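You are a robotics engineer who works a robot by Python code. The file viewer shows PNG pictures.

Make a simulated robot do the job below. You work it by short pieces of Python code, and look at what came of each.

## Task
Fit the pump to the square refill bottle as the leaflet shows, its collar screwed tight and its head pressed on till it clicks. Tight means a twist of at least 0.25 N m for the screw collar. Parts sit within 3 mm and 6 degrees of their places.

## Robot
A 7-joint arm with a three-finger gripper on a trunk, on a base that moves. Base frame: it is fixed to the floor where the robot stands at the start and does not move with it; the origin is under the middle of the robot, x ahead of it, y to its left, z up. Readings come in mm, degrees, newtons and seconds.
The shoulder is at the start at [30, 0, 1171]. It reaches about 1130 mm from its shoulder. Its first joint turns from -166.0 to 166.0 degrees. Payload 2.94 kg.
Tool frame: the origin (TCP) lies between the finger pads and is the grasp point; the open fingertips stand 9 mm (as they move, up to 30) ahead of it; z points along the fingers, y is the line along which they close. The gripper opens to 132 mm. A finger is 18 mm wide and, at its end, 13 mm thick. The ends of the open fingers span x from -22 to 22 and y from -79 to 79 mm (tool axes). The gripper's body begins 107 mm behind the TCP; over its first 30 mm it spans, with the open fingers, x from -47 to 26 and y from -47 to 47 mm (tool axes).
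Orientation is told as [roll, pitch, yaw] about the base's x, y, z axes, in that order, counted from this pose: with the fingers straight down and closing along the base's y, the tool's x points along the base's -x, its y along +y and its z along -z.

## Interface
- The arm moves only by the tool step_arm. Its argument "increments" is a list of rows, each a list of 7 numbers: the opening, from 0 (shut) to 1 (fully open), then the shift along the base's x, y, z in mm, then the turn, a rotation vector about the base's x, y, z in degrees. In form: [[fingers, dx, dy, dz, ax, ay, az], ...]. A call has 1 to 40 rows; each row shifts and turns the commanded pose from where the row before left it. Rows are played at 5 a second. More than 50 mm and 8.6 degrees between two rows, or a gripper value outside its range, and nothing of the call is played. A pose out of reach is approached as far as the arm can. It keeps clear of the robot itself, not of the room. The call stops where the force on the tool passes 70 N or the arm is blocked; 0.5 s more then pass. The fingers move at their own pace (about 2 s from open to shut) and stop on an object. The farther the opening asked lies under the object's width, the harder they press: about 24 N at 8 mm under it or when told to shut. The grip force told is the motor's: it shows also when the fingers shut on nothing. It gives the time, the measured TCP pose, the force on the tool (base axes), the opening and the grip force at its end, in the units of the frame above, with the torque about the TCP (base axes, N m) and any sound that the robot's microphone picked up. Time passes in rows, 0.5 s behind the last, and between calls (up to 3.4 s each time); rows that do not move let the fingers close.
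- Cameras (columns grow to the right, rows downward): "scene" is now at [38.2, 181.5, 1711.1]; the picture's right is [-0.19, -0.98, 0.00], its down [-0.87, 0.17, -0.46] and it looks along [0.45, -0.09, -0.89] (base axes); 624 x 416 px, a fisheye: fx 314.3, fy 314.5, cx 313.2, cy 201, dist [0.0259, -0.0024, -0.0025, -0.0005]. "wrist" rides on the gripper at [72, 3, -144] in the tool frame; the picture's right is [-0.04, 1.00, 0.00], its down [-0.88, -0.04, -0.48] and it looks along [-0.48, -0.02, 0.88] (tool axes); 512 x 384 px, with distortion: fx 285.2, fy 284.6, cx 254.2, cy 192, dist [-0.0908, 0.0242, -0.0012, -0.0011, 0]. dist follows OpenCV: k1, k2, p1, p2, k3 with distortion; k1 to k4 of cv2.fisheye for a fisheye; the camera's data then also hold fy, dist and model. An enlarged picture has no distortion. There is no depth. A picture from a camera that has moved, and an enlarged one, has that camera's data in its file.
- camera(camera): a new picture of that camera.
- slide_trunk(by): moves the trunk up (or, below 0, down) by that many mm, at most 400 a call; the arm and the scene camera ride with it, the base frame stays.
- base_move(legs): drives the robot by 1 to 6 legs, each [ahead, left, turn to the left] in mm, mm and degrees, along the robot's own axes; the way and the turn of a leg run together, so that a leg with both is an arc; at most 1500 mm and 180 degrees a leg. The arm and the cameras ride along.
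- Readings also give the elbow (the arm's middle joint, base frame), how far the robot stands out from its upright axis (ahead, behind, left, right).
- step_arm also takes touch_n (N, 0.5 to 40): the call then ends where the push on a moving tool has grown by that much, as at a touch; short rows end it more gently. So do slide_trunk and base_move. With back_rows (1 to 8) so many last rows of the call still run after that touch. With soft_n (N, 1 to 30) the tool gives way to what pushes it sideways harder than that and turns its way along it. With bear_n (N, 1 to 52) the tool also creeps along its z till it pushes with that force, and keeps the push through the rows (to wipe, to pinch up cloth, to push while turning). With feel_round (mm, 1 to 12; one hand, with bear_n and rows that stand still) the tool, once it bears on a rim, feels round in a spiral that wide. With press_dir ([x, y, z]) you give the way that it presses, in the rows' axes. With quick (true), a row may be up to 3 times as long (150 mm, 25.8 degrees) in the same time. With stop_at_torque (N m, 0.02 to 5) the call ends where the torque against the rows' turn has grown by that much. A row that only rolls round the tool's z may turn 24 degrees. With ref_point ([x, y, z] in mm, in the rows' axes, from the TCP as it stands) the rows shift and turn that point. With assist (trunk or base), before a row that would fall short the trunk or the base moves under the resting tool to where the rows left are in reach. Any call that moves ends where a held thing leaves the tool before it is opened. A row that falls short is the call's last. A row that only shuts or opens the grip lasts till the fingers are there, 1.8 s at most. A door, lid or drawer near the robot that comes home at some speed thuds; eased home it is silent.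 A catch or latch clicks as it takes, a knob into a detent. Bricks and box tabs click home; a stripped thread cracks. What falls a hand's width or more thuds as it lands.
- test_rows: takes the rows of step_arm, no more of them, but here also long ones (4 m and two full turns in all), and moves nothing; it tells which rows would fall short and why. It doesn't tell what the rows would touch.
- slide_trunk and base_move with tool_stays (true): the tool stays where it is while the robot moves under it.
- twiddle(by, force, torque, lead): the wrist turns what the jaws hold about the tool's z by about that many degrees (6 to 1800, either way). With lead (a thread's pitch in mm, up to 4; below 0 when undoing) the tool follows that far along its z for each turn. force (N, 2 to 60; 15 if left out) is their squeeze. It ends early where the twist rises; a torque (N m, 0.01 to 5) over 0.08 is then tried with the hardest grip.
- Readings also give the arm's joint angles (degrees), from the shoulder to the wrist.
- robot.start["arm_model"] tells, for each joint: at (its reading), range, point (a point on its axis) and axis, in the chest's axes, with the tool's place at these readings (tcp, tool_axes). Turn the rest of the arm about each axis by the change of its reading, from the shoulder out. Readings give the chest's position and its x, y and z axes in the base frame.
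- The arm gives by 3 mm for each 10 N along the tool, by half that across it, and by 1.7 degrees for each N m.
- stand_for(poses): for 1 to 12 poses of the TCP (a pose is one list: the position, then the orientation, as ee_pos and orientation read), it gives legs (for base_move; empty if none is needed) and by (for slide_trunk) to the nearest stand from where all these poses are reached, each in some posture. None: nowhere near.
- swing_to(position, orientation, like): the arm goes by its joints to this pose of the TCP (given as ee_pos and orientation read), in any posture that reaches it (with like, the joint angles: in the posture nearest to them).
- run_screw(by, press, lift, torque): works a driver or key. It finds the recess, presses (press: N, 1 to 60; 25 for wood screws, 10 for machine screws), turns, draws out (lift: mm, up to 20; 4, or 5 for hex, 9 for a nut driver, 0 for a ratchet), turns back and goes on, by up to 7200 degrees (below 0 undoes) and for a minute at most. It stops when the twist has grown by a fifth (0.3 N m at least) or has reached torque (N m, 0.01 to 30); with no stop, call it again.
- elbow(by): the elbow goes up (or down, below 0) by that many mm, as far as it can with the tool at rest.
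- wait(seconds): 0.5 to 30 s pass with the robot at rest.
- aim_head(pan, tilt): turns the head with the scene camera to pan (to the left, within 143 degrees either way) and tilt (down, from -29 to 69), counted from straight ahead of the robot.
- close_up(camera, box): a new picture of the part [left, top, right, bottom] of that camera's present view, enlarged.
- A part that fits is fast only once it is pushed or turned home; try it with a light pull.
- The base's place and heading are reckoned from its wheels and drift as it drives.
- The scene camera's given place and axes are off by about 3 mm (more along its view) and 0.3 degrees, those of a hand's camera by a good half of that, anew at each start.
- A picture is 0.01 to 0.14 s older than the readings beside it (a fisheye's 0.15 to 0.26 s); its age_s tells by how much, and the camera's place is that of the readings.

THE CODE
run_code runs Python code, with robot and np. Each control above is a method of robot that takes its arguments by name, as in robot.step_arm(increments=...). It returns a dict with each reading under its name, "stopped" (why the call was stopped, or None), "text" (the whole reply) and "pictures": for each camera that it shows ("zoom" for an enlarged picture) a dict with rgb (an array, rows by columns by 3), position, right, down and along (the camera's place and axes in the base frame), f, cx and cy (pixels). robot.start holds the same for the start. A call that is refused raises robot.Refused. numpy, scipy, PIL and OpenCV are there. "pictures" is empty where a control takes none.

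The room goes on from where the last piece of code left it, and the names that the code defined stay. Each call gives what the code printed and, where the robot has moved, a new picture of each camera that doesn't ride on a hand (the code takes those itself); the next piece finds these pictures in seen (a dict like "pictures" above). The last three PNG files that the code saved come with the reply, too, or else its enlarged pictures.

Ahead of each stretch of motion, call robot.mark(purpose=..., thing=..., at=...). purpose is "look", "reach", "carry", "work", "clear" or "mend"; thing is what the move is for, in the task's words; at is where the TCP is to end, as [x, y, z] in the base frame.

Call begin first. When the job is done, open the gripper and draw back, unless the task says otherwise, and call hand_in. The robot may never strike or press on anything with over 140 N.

Request:
begin()

```text
The code runs in /workdir/runs/start0.
clock: 0.0
ee_pos: [467.3, 175.7, 1053.3]
orientation: [-0.2, 0.1, 0.0]
force: [0.3, 0.2, -0.2]
moment: [0.0, -0.01, -0.01]
grip_width: 132.0
gripper_force: 0.0
joint angles: [-21.8, -1.9, 29.8, 104.7, 0.0, 47.3, 21.8]
elbow: [153.6, 52.7, 1572.8]
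trunk travel left (down, up): [-235.0, 305.0]
robot x, y, heading: [-1.1, -1.6, -0.1]
stands out: [530.0, 270.0, 277.0, 270.0]
chest position: [3.2, 2.6, 1169.9]
chest axes: [[1.0, 0.0, -0.0034], [0.0, 1.0, -0.0021], [0.0034, 0.0021, 1.0]]
head pan, tilt: [-10.8, 62.6]
at 0 s; pictures: scene
```

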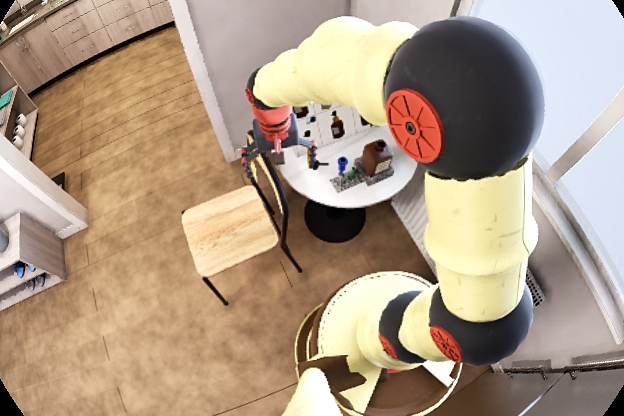

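```python
from PIL import Image
import cv2
def save(p,name):
    Image.fromarray(p['rgb']).save(name)
print(robot.start.keys())
print(robot.start['arm_model'])
r=robot.close_up(camera='scene',box=[270,80,430,220]); z0=r['pictures']['zoom']; save(z0,'a.png')
print(r['text'], {k:v for k,v in z0.items() if k!='rgb'}, z0['rgb'].shape)
r=robot.close_up(camera='scene',box=[320,130,410,200]); z1=r['pictures']['zoom']; save(z1,'b.png')
r=robot.camera(camera='wrist'); w0=r['pictures']['wrist']; save(w0,'c.png')
print(r['text'], {k:v for k,v in w0.items() if k!='rgb'})
```

```text
dict_keys(['stopped', 'text', 'clock', 'ee_pos', 'orientation', 'force', 'moment', 'grip_width', 'gripper_force', 'joint angles', 'elbow', 'trunk travel left (down, up)', 'robot x, y, heading', 'stands out', 'chest position', 'chest axes', 'head pan, tilt', 'pictures', 'arm_model'])
{'at': [-21.82, -1.93, 29.77, 104.7, 0.01, 47.31, 21.82], 'range': [[-164.0, 164.0], [-84.0, 118.0], [-26.0, 95.0], [2.0, 147.0], [-164.0, 164.0], [-115.0, 115.0], [-172.0, 172.0]], 'point': [[26.7, -2.1, -176.8], [26.1, -2.4, 1.2], [18.3, -5.7, 224.6], [148.8, 46.4, 403.5], [265.4, 93.2, 345.3], [458.1, 170.4, 156.3], [458.5, 170.7, 86.3]], 'axis': [[0.0034, 0.0021, -1.0], [-0.3718, 0.9283, 0.0007], [-0.3718, 0.9283, 0.0007], [-0.3718, 0.9283, 0.0007], [0.6863, 0.2753, -0.6732], [-0.3717, 0.9284, 0.0008], [0.0057, 0.0031, -1.0]], 'slides': [False, False, False, False, False, False, False], 'tcp': [459.6, 171.3, -111.7], 'tool_axes': [[-1.0, 0.0, -0.0057], [0.0, 1.0, 0.0031], [0.0057, 0.0031, -1.0]]}
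3.59 times; it has an f, cx and cy of its own {'position': array([  38.2,  181.5, 1711.1]), 'right': array([-0.1882, -0.9821,  0.0027]), 'down': array([-0.8736,  0.1662, -0.4573]), 'along': array([ 0.4487, -0.0884, -0.8893]), 'f': 1129.1, 'cx': 163.2, 'cy': 514.9, 'age_s': 0.18} (624, 624, 3)
taken {'position': array([ 394.3,  178.3, 1197. ]), 'right': array([ 0.0429,  0.9991, -0.0021]), 'down': array([ 0.8798, -0.0368,  0.474 ]), 'along': array([ 0.4735, -0.0222, -0.8805]), 'f': 285.2, 'cx': 254.2, 'cy': 192.0, 'fy': 284.6, 'dist': array([-0.0908,  0.0242, -0.0012, -0.0011,  0.    ]), 'model': 'radial', 'age_s': 0.127}
at 0 s; pictures: a.png, b.png, c.png
```

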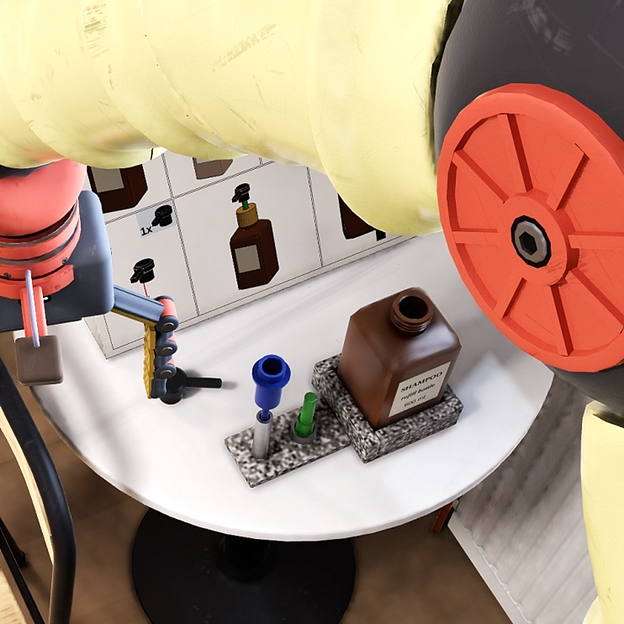

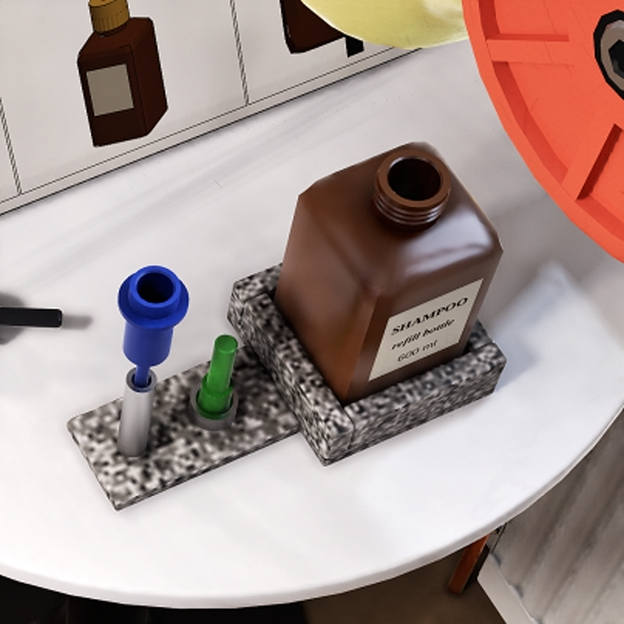

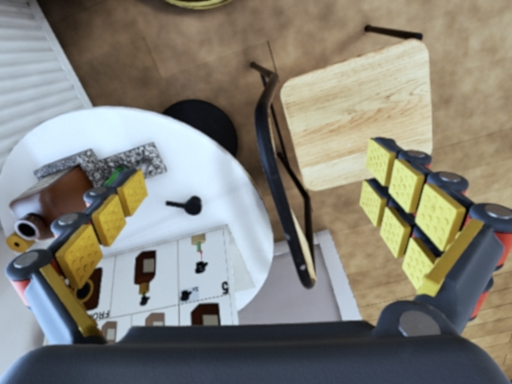

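```python
def zoom(cam,box,name=None,rot=False):
    r=robot.close_up(camera=cam,box=box); z=r['pictures']['zoom']
    if name:
        im=Image.fromarray(z['rgb'])
        if rot: im=im.rotate(180)
        im.save(name)
    return z
wa=zoom('wrist',[60,200,260,350],'a.png',True)
wb=zoom('wrist',[0,120,170,290],'b.png',True)
sc=zoom('scene',[280,90,380,160],'c.png')
```

```text
at 0 s; pictures: a.png, b.png, c.png
```

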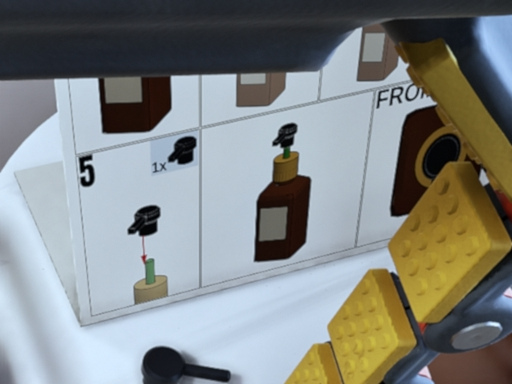

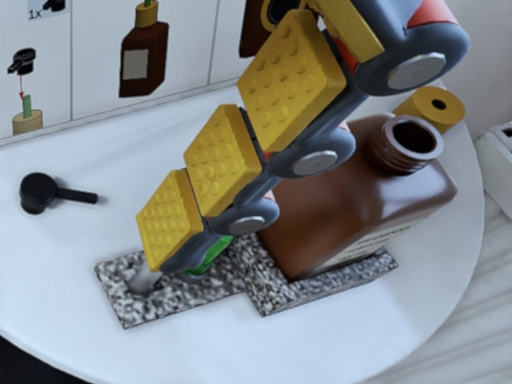

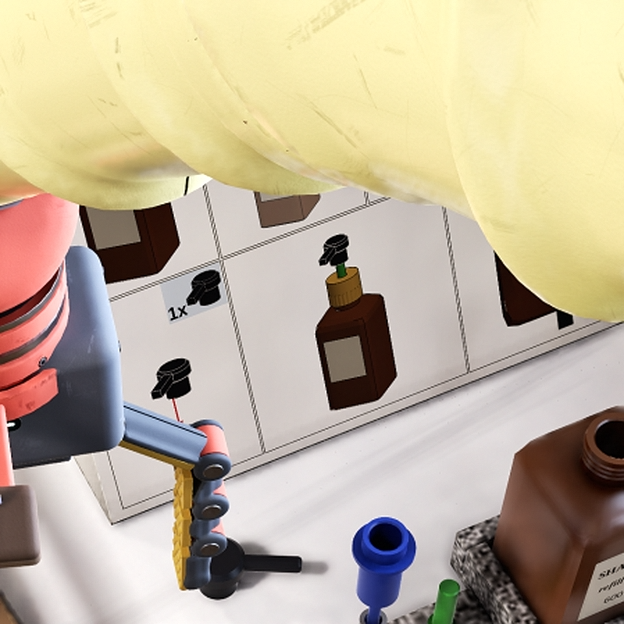

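```python
def ray(p,u,v):
    if 'dist' in p and p.get('dist') is not None:
        K=np.array([[p['f'],0,p['cx']],[0,p['fy'],p['cy']],[0,0,1.]])
        pt=np.array([[[u,v]]],float)
        if p['model']=='radial': x,y=cv2.undistortPoints(pt,K,np.array(p['dist']))[0,0]
        else: x,y=cv2.fisheye.undistortPoints(pt,K,np.array(p['dist']))[0,0]
    else: x,y=(u-p['cx'])/p['f'],(v-p['cy'])/p['f']
    d=np.array(p['along'])+x*np.array(p['right'])+y*np.array(p['down'])
    return np.array(p['position'],float),d/np.linalg.norm(d)
def rr(p,u,v):
    h,w=p['rgb'].shape[:2]; return ray(p,w-1-u,h-1-v)
def tri(*rays):
    A=np.zeros((3,3));b=np.zeros(3)
    for o,d in rays:
        M=np.eye(3)-np.outer(d,d);A+=M;b+=M@o
    x=np.linalg.solve(A,b)
    return x.round(1),[round(float(np.linalg.norm(np.cross(x-o,d))),1) for o,d in rays]
def atz(r,z):
    o,d=r; return (o+d*(z-o[2])/d[2]).round(1)
def proj(p,X):
    v=np.array(X,float)-p['position']; x,y,z=v@p['right'],v@p['down'],v@p['along']
    if 'dist' in p and p.get('dist') is not None:
        K=np.array([[p['f'],0,p['cx']],[0,p['fy'],p['cy']],[0,0,1.]])
        P=np.array([[[x,y,z]]],float)
        if p['model']=='radial': return cv2.projectPoints(P,np.zeros(3),np.zeros(3),K,np.array(p['dist']))[0][0,0]
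        return cv2.fisheye.projectPoints(P,np.zeros(3),np.zeros(3),K,np.array(p['dist']))[0][0,0]
    return np.array([p['cx']+p['f']*x/z,p['cy']+p['f']*y/z])
print('mouth',tri(ray(z1,415,177),rr(wb,412,137)))
print('spout tip',tri(ray(z1,60,318),rr(wb,96,199)))
print('rack corner',tri(ray(z1,117,508),rr(wb,126,328)))
print('rack corner2',tri(ray(z1,68,422),rr(wb,96,265)))
print('nest corner',tri(ray(z1,326,464),rr(wb,263,316)))
print('leaflet BL',tri(ray(sc,112,523),rr(wa,82,325)))
print('leaflet cross',tri(ray(sc,221,259),rr(wa,201,127)))
print('leaflet bottom2',tri(ray(sc,468,371),rr(wa,357,247)))
print(robot.start['pictures']['scene'].keys())
```

```text
mouth (array([ 622.7, -167.3,  875.5]), [5.0, 5.0])
spout tip (array([654.3,   2.6, 751.5]), [4.6, 4.6])
rack corner (array([540.2,  -3.5, 739.5]), [3.2, 3.2])
rack corner2 (array([594.1,  11.6, 744. ]), [3.5, 3.5])
nest corner (array([ 551.4, -124.6,  725.5]), [4.2, 4.2])
leaflet BL (array([713.6, 109.3, 740.8]), [4.3, 4.3])
leaflet cross (array([841.2,  12.7, 824.1]), [3.5, 3.5])
leaflet bottom2 (array([ 799.6, -147.2,  726.1]), [5.3, 5.3])
dict_keys(['position', 'right', 'down', 'along', 'f', 'cx', 'cy', 'fy', 'dist', 'model', 'age_s', 'rgb'])
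at 0 s; pictures: none, as the robot has not moved
```

```python
from scipy.spatial.transform import Rotation as Rot
R0=np.diag([-1.,1,-1])
st=dict(robot.start)
def ori2R(o): return Rot.from_euler('xyz',o,degrees=True).as_matrix()@R0
def show(r):
    print({k:(np.round(r[k],2).tolist() if k in r and not isinstance(r[k],(str,type(None))) else r.get(k)) for k in ['clock','stopped','ee_pos','orientation','force','moment','grip_width','gripper_force','joint angles']})
    for l in r['text'].split('\n'):
        if not any(l.startswith(k) for k in ['clock','ee_pos','orientation','force:','moment','grip_width','gripper_force','joint angles','elbow','trunk travel','robot x','stands out','chest','head pan']): print('  |',l)
def step(rows,**kw):
    global st
    r=robot.step_arm(increments=[list(map(float,x)) for x in rows],**kw); st=r; show(r); return r
def path_rows(way,g,speed=35,rs=7.5,start=None,ease=True):
    # way: list of (pos, ori); polyline with eased timing
    p=np.array((start or st)['ee_pos'],float); R=ori2R((start or st)['orientation'])
    P=[p];Rs=[R]
    for q,o in way: P.append(np.array(q,float)); Rs.append(ori2R(o))
    L=[max(np.linalg.norm(P[i+1]-P[i])/speed,np.degrees(Rot.from_matrix(Rs[i+1]@Rs[i].T).magnitude())/rs,1e-6) for i in range(len(way))]
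    C=np.r_[0,np.cumsum(L)]; T=C[-1]
    n=int(np.ceil(T))+(1 if ease else 0); w=np.ones(n)
    if ease and n>2: w[0]=w[-1]=0.5
    s=np.cumsum(w)/w.sum()*T
    rows=[];pp=p;Rp=R
    for k,t in enumerate(s):
        i=min(np.searchsorted(C,t-1e-9)-1,len(L)-1); f=(t-C[i])/L[i]
        q=P[i]+f*(P[i+1]-P[i]); Rq=Rot.from_rotvec(f*Rot.from_matrix(Rs[i+1]@Rs[i].T).as_rotvec()).as_matrix()@Rs[i]
        rows.append([g,*(q-pp),*np.degrees(Rot.from_matrix(Rq@Rp.T).as_rotvec())]); pp=q;Rp=Rq
    return rows
print(atz(rr(wb,437,103),765))
rows=path_rows([([520,-80,1020],[0,0,17])],70/132)
print(robot.test_rows(increments=[list(map(float,x)) for x in rows])['text'])
robot.mark(purpose='reach',thing='pump body',at=[520,-80,1020])
r=step(rows)
print(r['pictures'].keys())
w1=robot.camera(camera='wrist')['pictures']['wrist']; Image.fromarray(w1['rgb']).rotate(180).resize((1024,768),Image.LANCZOS).save('a.png')
s1=zoom('scene',[270,50,430,190],'b.png')
```

```text
[ 729.8 -321.6  765. ]
every row is in reach
{'clock': 3.2, 'stopped': None, 'ee_pos': [517.1, -82.0, 1022.3], 'orientation': [0.2, 0.0, 16.8], 'force': [0.3, -0.2, -0.5], 'moment': [0.0, -0.01, -0.03], 'grip_width': 69.8, 'gripper_force': 0.1, 'joint angles': [9.8, 2.8, 31.1, 101.4, 0.4, 44.6, -26.9]}
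  | joints allow a turn about the tool's z of: [190.0, -140.0]
dict_keys([])
at 3 s; pictures: scene, a.png, b.png
```

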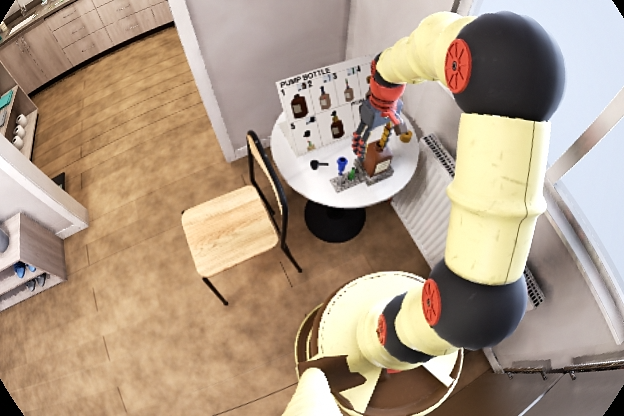

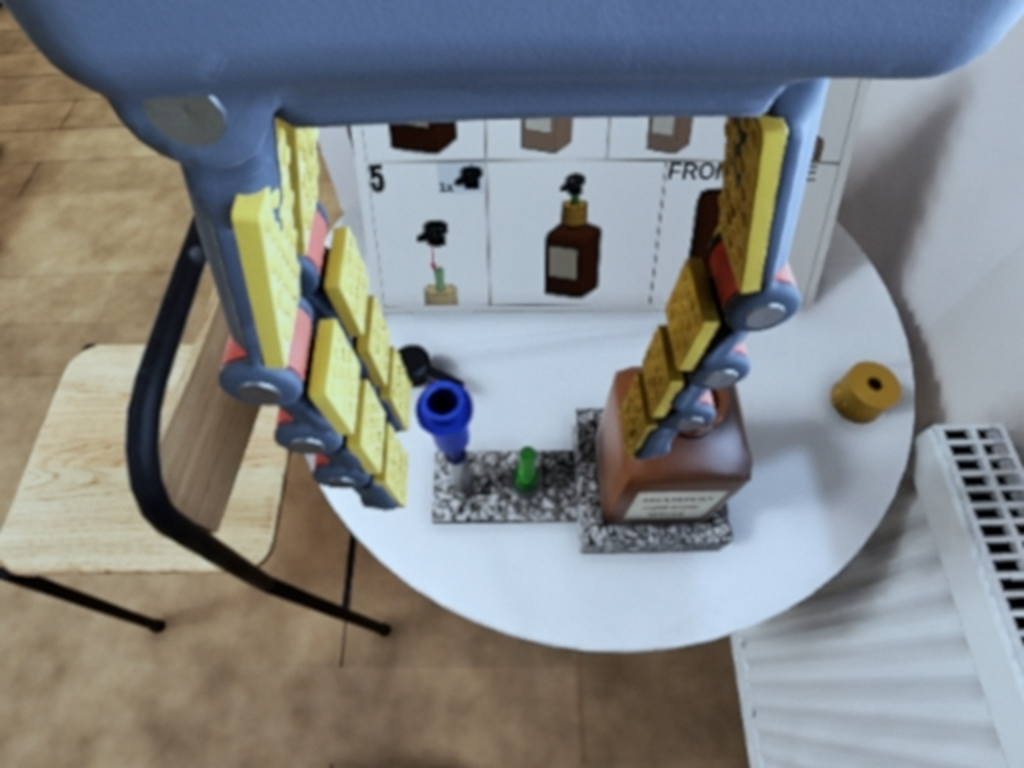

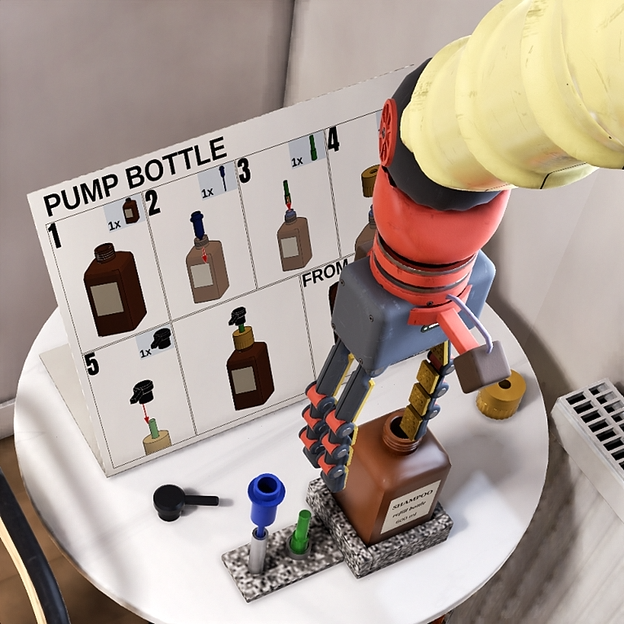

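```python
_=zoom('scene',[305,65,375,125],'a.png')
s2=zoom('scene',[305,140,365,195],'b.png')
wc=zoom('wrist',[225,110,325,220],'c.png',True)
```

```text
at 3 s; pictures: a.png, b.png, c.png
```

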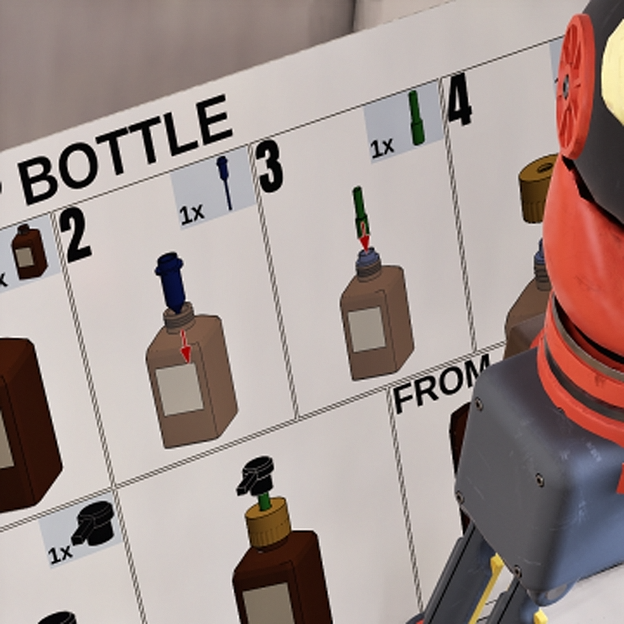

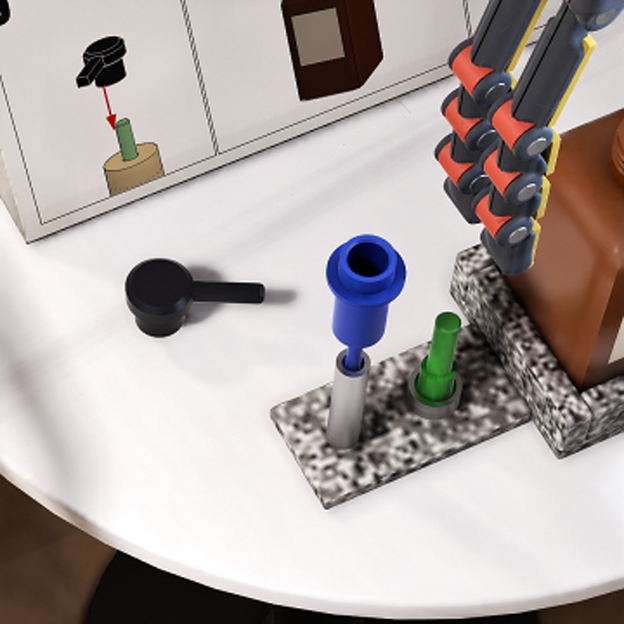

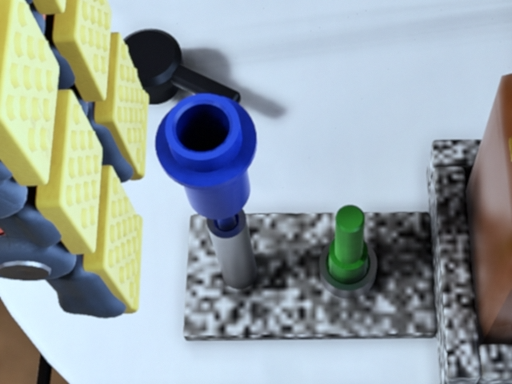

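```python
print('blue top',tri(ray(s2,369,257),rr(wc,202,126)))
print('green top',tri(ray(s2,448,321),rr(wc,349.5,217)))
print('rack c',tri(ray(s2,326,507),rr(wc,184,339)))
print('rack c2',tri(ray(s2,271,410),rr(wc,191,215)))
print('head top',tri(ray(s2,158,283),rr(wc,150,55)))
print('spout',tri(ray(s2,264,290),rr(wc,238,96)))
print('tube top',tri(ray(s2,353,363),rr(wc,226,221)))
print('w-w rack',tri(rr(wb,126,328),rr(wc,184,339)),tri(rr(wb,96,265),rr(wc,191,215)))
def big(z,name,rot=False,k=2):
    im=Image.fromarray(z['rgb'])
    if rot: im=im.rotate(180)
    im.resize((im.width*k,im.height*k),Image.BICUBIC).save(name)
_=zoom('scene',[322,66,358,96],'a.png')
wd=zoom('wrist',[50,120,220,250]); big(wd,'b.png',True)
we=zoom('wrist',[70,210,200,320]); big(we,'c.png',True)
```

```text
blue top (array([577.4, -23.9, 886. ]), [4.2, 4.2])
green top (array([587.5, -70.7, 809.4]), [3.7, 3.7])
rack c (array([541.8,  -8.1, 735.7]), [3.4, 3.4])
rack c2 (array([598.3,   6.7, 736.3]), [3.7, 3.7])
head top (array([670.4,  49.2, 750.2]), [4.9, 4.9])
spout (array([655.9,  -0.8, 753.5]), [3.6, 3.6])
tube top (array([576.3, -23.8, 804.2]), [4.0, 4.0])
w-w rack (array([542.4,  -7.5, 722.8]), [0.6, 0.6]) (array([598.7,   7.4, 725.6]), [0.2, 0.2])
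at 3 s; pictures: a.png, b.png, c.png
```

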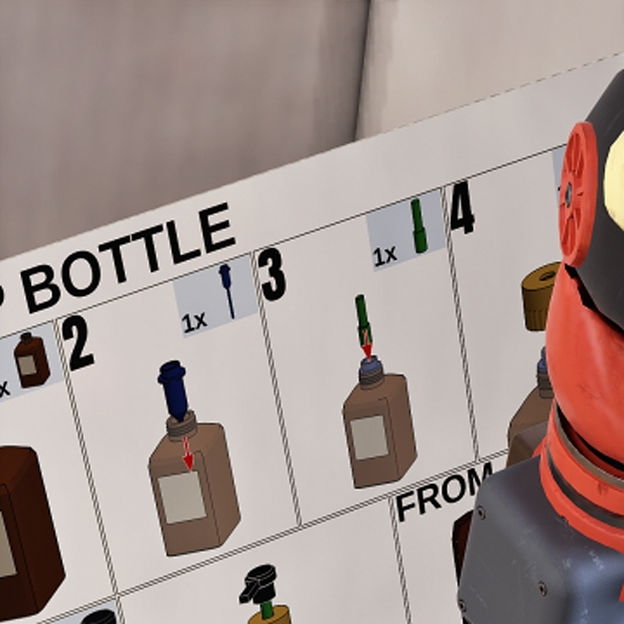

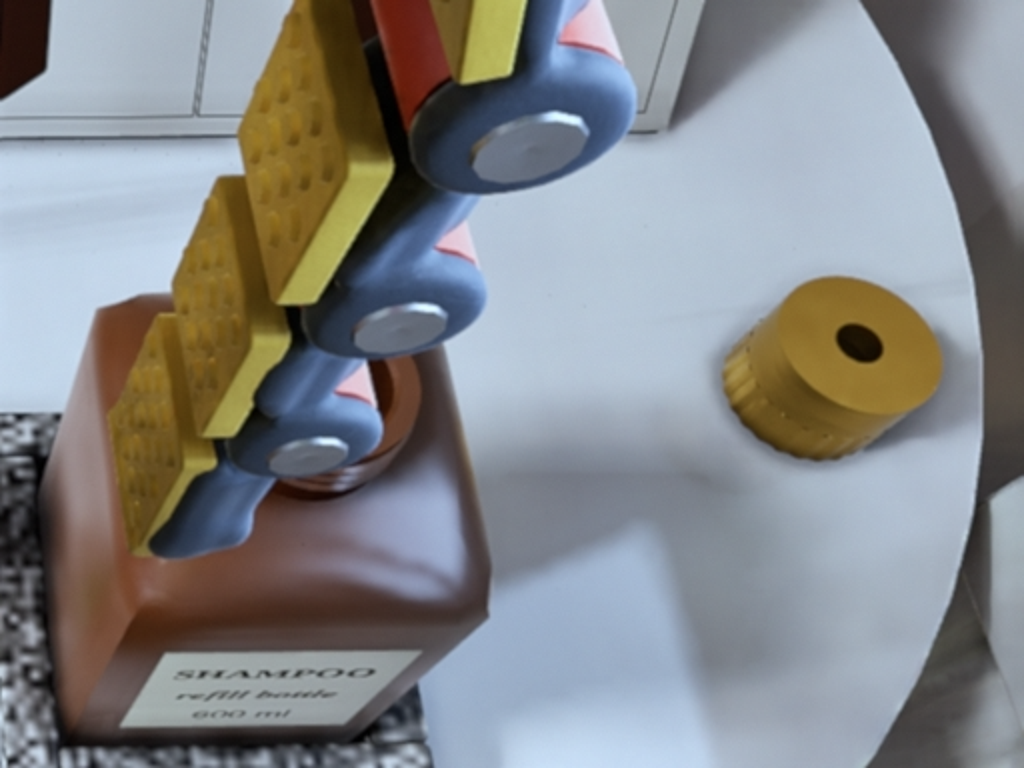

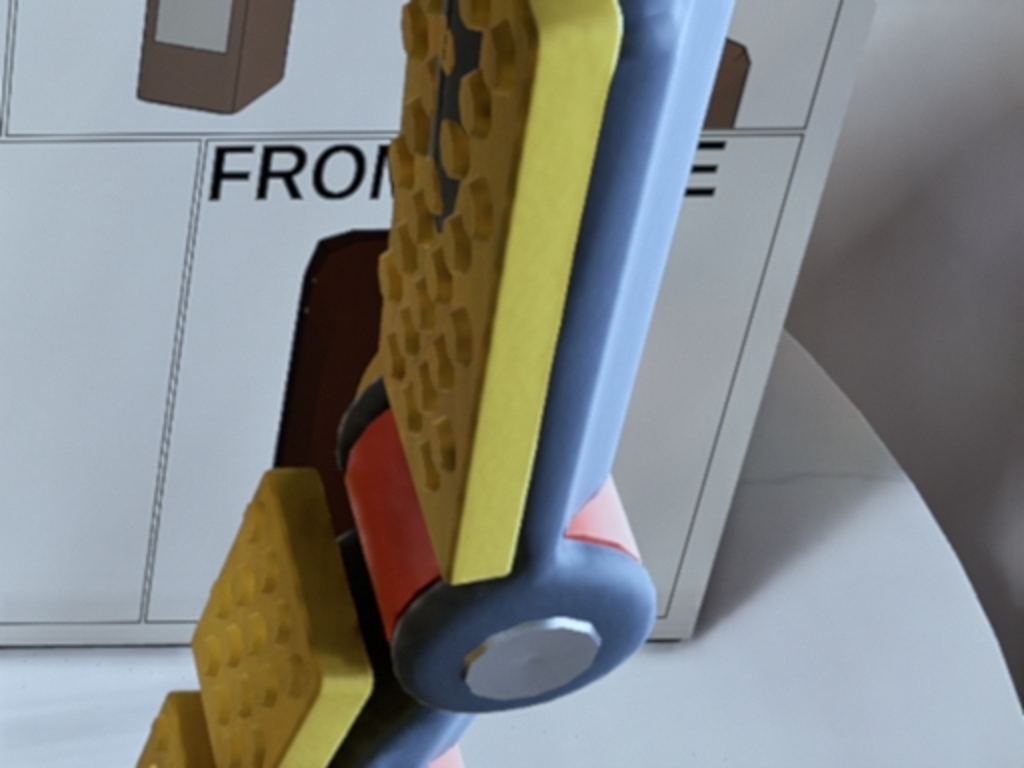

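```python
from scipy.optimize import least_squares
# observations: name -> list of (kind, pic, ray)
OBS={}
def add(n,kind,p,u,v,rot=False,k=1):
    if k!=1: u=(u+.5)/k-.5; v=(v+.5)/k-.5
    OBS.setdefault(n,[]).append((kind,p,(rr if rot else ray)(p,u,v)))
def S(n,p,u,v,k=1): add(n,'s',p,u,v,False,k)
def W(n,p,u,v,k=1): add(n,'w',p,u,v,True,k)
S('blue',s2,369,257);W('blue',wc,202,126)
S('green',s2,448,321);W('green',wc,349.5,217)
S('rc',s2,326,508);W('rc',wc,184,340);W('rc',wb,126,329)
S('rc2',s2,271,410);W('rc2',wc,191,215);W('rc2',wb,96,265)
S('head',s2,158,283);W('head',wc,150,55);W('head',wb,38,188)
S('spout',s2,264,290);W('spout',wc,238,96);W('spout',wb,97,198)
S('tube',s2,353,363);W('tube',wc,226,221)
S('mouth',z1,415,177);W('mouth',wb,412,137)
S('collar',s1,505.5,384);W('collar',wb,438,104);W('collar',wd,859,342,2)
S('lBL',sc,112,523);W('lBL',wa,82,325)
S('lx',sc,221,259);W('lx',wa,201,127);W('lx',w1,486,160,2)
S('lb2',sc,468,371);W('lb2',wa,357,247);W('lb2',we,144,621,2)
S('lb1',sc,262,454);W('lb1',wa,200,287);W('lb1',w1,490,304,2)
S('lf',s1,299,274);W('lf',wa,375,88);W('lf',we,203,139,2)
S('nest',z1,326,464);W('nest',wb,263,316);W('nest',w1,582,553,2)
CAL=np.zeros(12)
def corr(kind,p,r,cal=None):
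    cal=CAL if cal is None else cal
    c=cal[:6] if kind=='s' else cal[6:]
    B=np.array([p['right'],p['down'],p['along']]).T
    return r[0]+B@c[:3], Rot.from_rotvec(B@np.radians(c[3:])).apply(r[1])
def bundle(verbose=True):
    global CAL,PT
    names=[n for n in OBS if len(OBS[n])>1]
    x0=np.r_[CAL,np.concatenate([tri(*[o[2] for o in OBS[n]])[0] for n in names])]
    sig=np.array([4,4,6,.4,.4,.4,1.7,1.7,2.5,.2,.2,.2])
    def f(x):
        res=list(x[:12]/sig)
        for i,n in enumerate(names):
            X=x[12+3*i:15+3*i]
            for kind,p,r in OBS[n]:
                o,d=corr(kind,p,r,x[:12]); D=np.linalg.norm(X-o)
                res+=list(np.cross(X-o,d)/(0.6 if kind=='s' else 0.3+D*0.001))
        return np.array(res)
    s=least_squares(f,x0); CAL=s.x[:12]; PT={n:s.x[12+3*i:15+3*i] for i,n in enumerate(names)}
    if verbose:
        print('cal',CAL.round(2),'cost',s.cost)
        for n in names: print(n,PT[n].round(1),tri(*[corr(*o) for o in OBS[n]])[1])
bundle()
def size(p,px,X): return px/p['f']*((np.array(X)-p['position'])@p['along'])
print('flange',size(wc,100,PT['blue']-[0,0,8]),size(s2,80,PT['blue']),'top',size(wc,76,PT['blue']),size(s2,59,PT['blue']),'bore',size(wc,53,PT['blue']),'body',size(s2,55,PT['blue']-[0,0,30]))
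print('green',size(wc,28,PT['green']),size(s2,26,PT['green']),size(wc,40,PT['green']-[0,0,40]))
print('collar',size(s1,47,PT['collar']),'head',size(s2,68,PT['head']),'mouth',size(z1,53,PT['mouth']),size(z1,73,PT['mouth']))
```

```text
cal [ 1.94  3.47  4.1  -0.26 -0.03  0.08  0.17  0.56 -0.75  0.09 -0.05  0.01] cost 9.44813559906727
blue [576.9 -23.6 877.9] [0.1, 0.1]
green [590.  -71.7 793.8] [0.0, 0.0]
rc [541.4  -7.7 722.2] [0.3, 0.3, 0.5]
rc2 [598.2   7.2 725.3] [0.4, 0.1, 0.4]
head [669.   49.8 742.5] [1.0, 0.1, 1.1]
spout [ 6.559e+02 -5.000e-01  7.430e+02] [0.6, 1.2, 1.0]
tube [576.7 -23.5 792.6] [0.2, 0.2]
mouth [ 617.5 -165.9  875. ] [0.3, 0.3]
collar [ 742.8 -344.9  745.9] [0.5, 0.1, 0.6]
lBL [719.8 107.3 723.1] [0.3, 0.3]
lx [814.7  19.  842.4] [0.2, 0.3, 0.1]
lb2 [ 789.4 -143.6  730.4] [0.4, 0.4, 0.1]
lb1 [752.5   2.9 726.4] [0.8, 0.6, 0.2]
lf [ 854.  -126.4  842. ] [0.2, 0.4, 0.3]
nest [ 549.1 -127.4  717.6] [0.3, 0.6, 0.8]
flange 33.469381960869796 34.37753570370886 top 24.892486189366007 25.35343258148528 bore 17.35923378995261 body 24.265196315244765
green 11.284660320596156 12.120578701777028 17.5531646332822
collar 52.34664586174756 head 33.76124500308092 mouth 26.45166414288319 36.433424196801376
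at 3 s; pictures: none, as the robot has not moved
```

```python
def cray(kind,p,u,v,k=1):
    if k!=1: u=(u+.5)/k-.5; v=(v+.5)/k-.5
    return corr(kind,p,(rr if kind=='w' else ray)(p,u,v))
def totool(r,s=None):
    s=s or st; R=ori2R(s['orientation']); return R.T@(r[0]-np.array(s['ee_pos'])),R.T@r[1]
def atax(r,i,val): o,d=r; return (o+d*(val-o[i])/d[i]).round(1)
print(totool(cray('w',wc,137,312))[0])
for (p,u,v,k,x) in [(wc,137,312,1,22),(wc,141,218,1,4),(wc,143,178,1,-4),(wc,148,97,1,-22),(wd,133,555,2,9),(wd,107,415,2,-9)]:
    t=totool(cray('w',p,u,v,k)); print(atax(t,0,x),atax(t,2,25))
def cproj(kind,p,X):
    c=CAL[:6] if kind=='s' else CAL[6:]
    B=np.array([p['right'],p['down'],p['along']]).T
    v=Rot.from_rotvec(B@np.radians(c[3:])).inv().apply(np.array(X,float)-p['position']-B@c[:3])
    uv=proj(p,v+p['position'])
    if kind=='w': h,w=p['rgb'].shape[:2]; uv=np.array([w-1,h-1])-uv
    return uv
def overlay(kind,p,circles,name,k=2,lines=()):
    im=Image.fromarray(p['rgb'])
    if kind=='w': im=im.rotate(180)
    a=np.array(im.resize((im.width*k,im.height*k),Image.BICUBIC))
    for c,d in circles:
        for t in np.linspace(0,2*np.pi,48,endpoint=False):
            uv=(cproj(kind,p,np.array(c,float)+d/2*np.array([np.cos(t),np.sin(t),0]))+.5)*k-.5
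            cv2.circle(a,(int(round(uv[0])),int(round(uv[1]))),1,(255,0,0),-1)
    for A,B in lines:
        for t in np.linspace(0,1,40):
            uv=(cproj(kind,p,np.array(A,float)*(1-t)+t*np.array(B,float))+.5)*k-.5
            cv2.circle(a,(int(round(uv[0])),int(round(uv[1]))),1,(255,0,255),-1)
    Image.fromarray(a).save(name)
b=PT['blue'];g=PT['green']
C=[(b,24),(b,17),(b-[0,0,10],33),(b-[0,0,60],24),(g,11),(g-[0,0,40],15.5),([*b[:2],724],14),([*g[:2],724],24)]
overlay('w',wc,C,'a.png');overlay('s',s2,C,'b.png')
```

```text
[  71.89838678    3.19239426 -144.31978514]
[22.  34.5 26.1] [22.3 34.3 25. ]
[ 4.  34.8 27. ] [ 4.8 34.5 25. ]
[-4.  34.8 26.8] [-3.2 34.5 25. ]
[-22.   34.8  27.9] [-20.4  34.3  25. ]
[  9.  -35.7  26.2] [  9.4 -35.5  25. ]
[ -9.  -35.3  27.2] [ -8.  -34.8  25. ]
at 3 s; pictures: a.png, b.png
```

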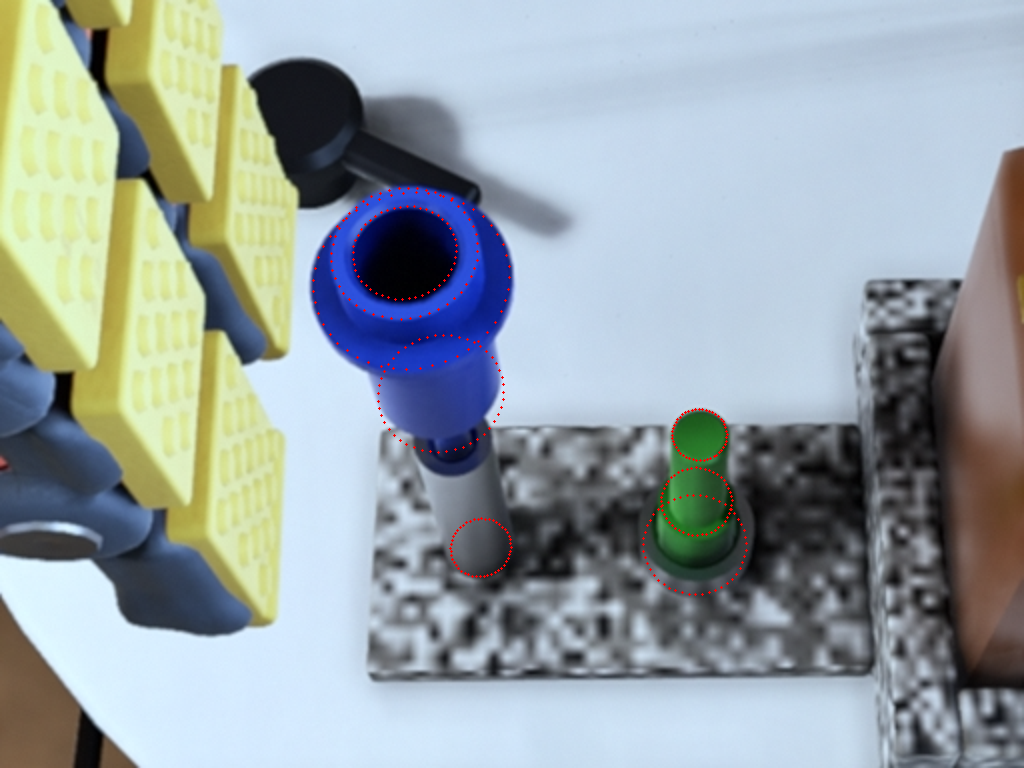

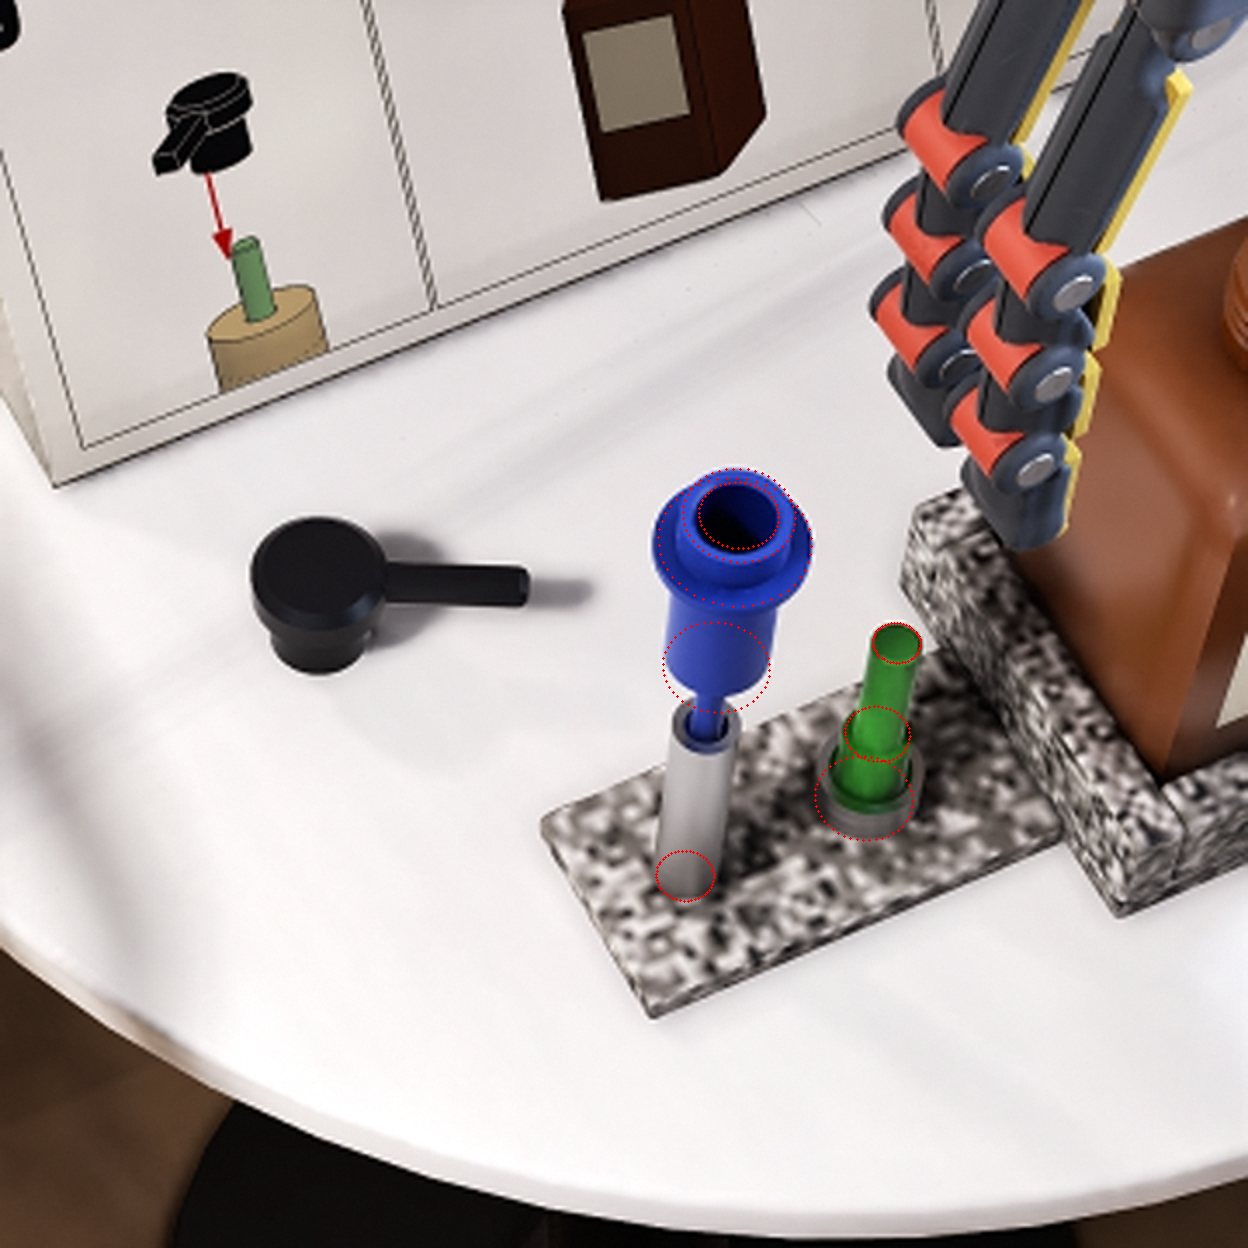

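```python
robot.mark(purpose='reach',thing='pump body',at=[577,-23.6,899])
r=step(path_rows([([570,-31,965],[0,0,17]),([577,-23.6,930],[0,0,17])],44/132))
w2=robot.camera(camera='wrist')['pictures']['wrist']; big(w2,'a.png',True)
wf=zoom('wrist',[190,110,310,230]); b=PT['blue']
overlay('w',wf,[(b,24),(b,17),(b-[0,0,10],33),([*b[:2],724],14)],'b.png')
s3=zoom('scene',[340,60,430,170],'c.png')
```

```text
{'clock': 5.5, 'stopped': None, 'ee_pos': [579.9, -22.7, 930.0], 'orientation': [-0.1, 0.1, 17.4], 'force': [0.0, -0.3, 0.1], 'moment': [0.0, 0.02, 0.05], 'grip_width': 43.9, 'gripper_force': 0.0, 'joint angles': [2.4, 15.7, 33.7, 92.6, -0.1, 37.9, -19.6]}
  | joints allow a turn about the tool's z of: [190.0, -150.0]
at 6 s; pictures: scene, a.png, b.png, c.png
```

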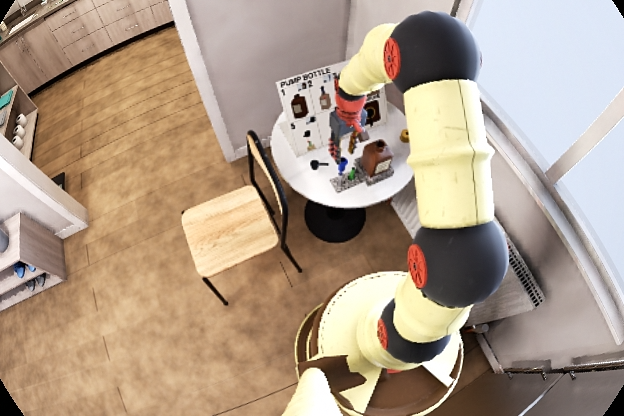

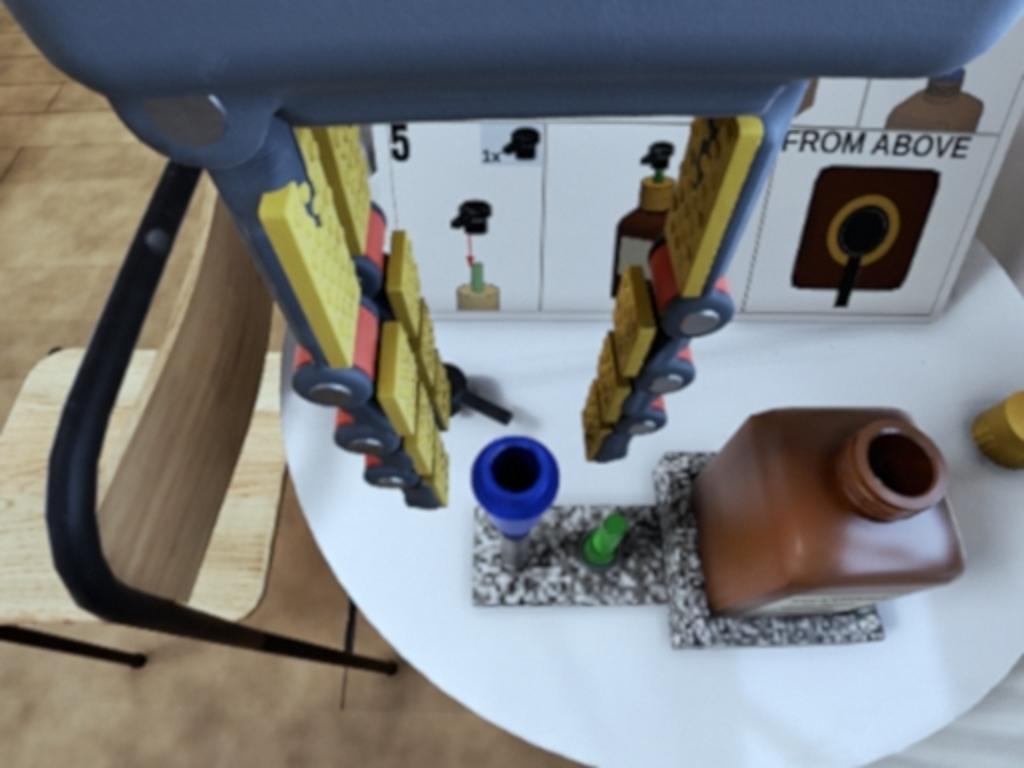

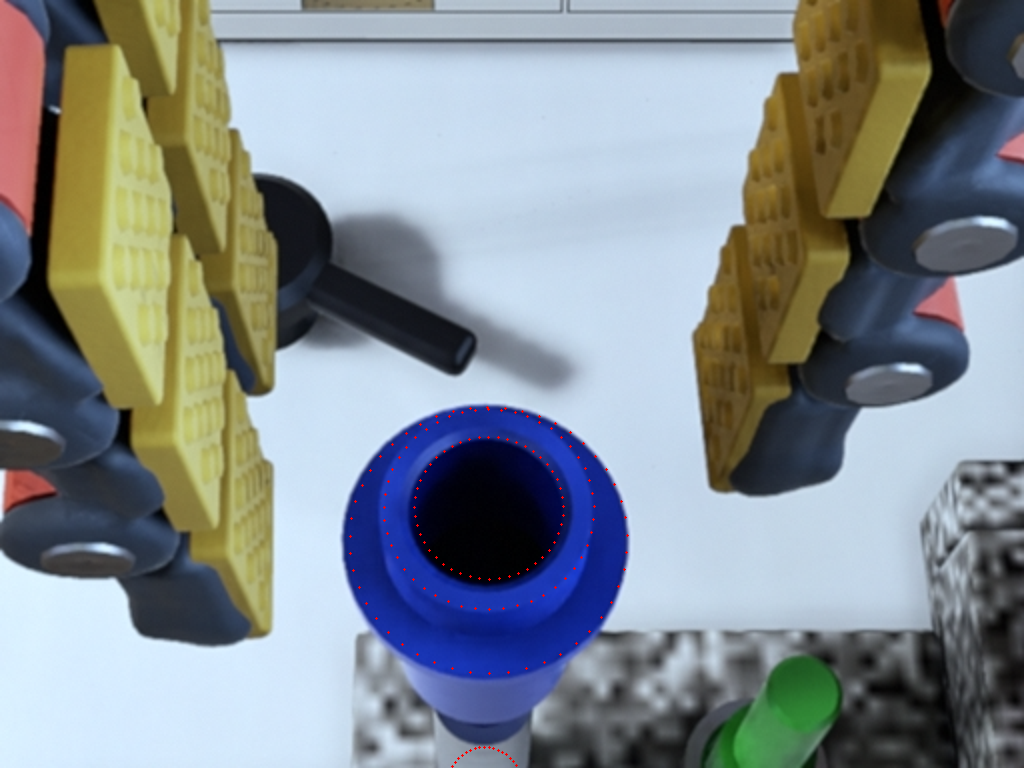

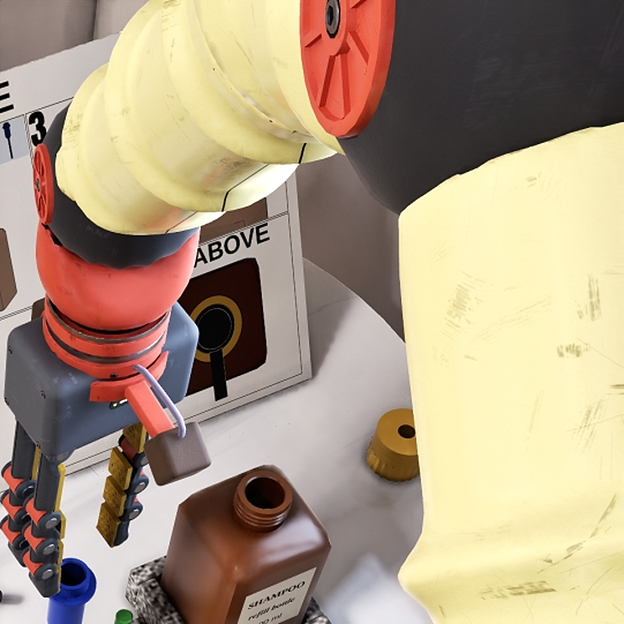

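```python
wg=zoom('wrist',[20,100,120,200]); m=PT['mouth']
overlay('w',wg,[(m,26),(m,34)],'a.png')
wh=zoom('wrist',[160,55,280,150]); g=PT['green']
overlay('w',wh,[(g,11),(g-[0,0,40],15.5),(PT['rc'],1),(PT['rc2'],1),(PT['nest'],1)],'b.png')
wi=zoom('wrist',[0,210,220,370]); big(wi,'c.png',True)
for (p,u,v,k,x) in [(wf,270,634,2,22),(wf,273,462,2,4),(wf,274,390,2,-4),(wf,276,238,2,-22),(wf,710,490,2,9),(wf,694,332,2,-9)]:
    t=totool(cray('w',p,u,v,k)); print(atax(t,0,x))
```

```text
[22.  23.  34.2]
[ 4.  22.8 33.2]
[-4.  22.7 32.8]
[-22.   22.5  32.1]
[  9.  -22.6  33.8]
[ -9.  -22.7  33.4]
at 6 s; pictures: a.png, b.png, c.png
```

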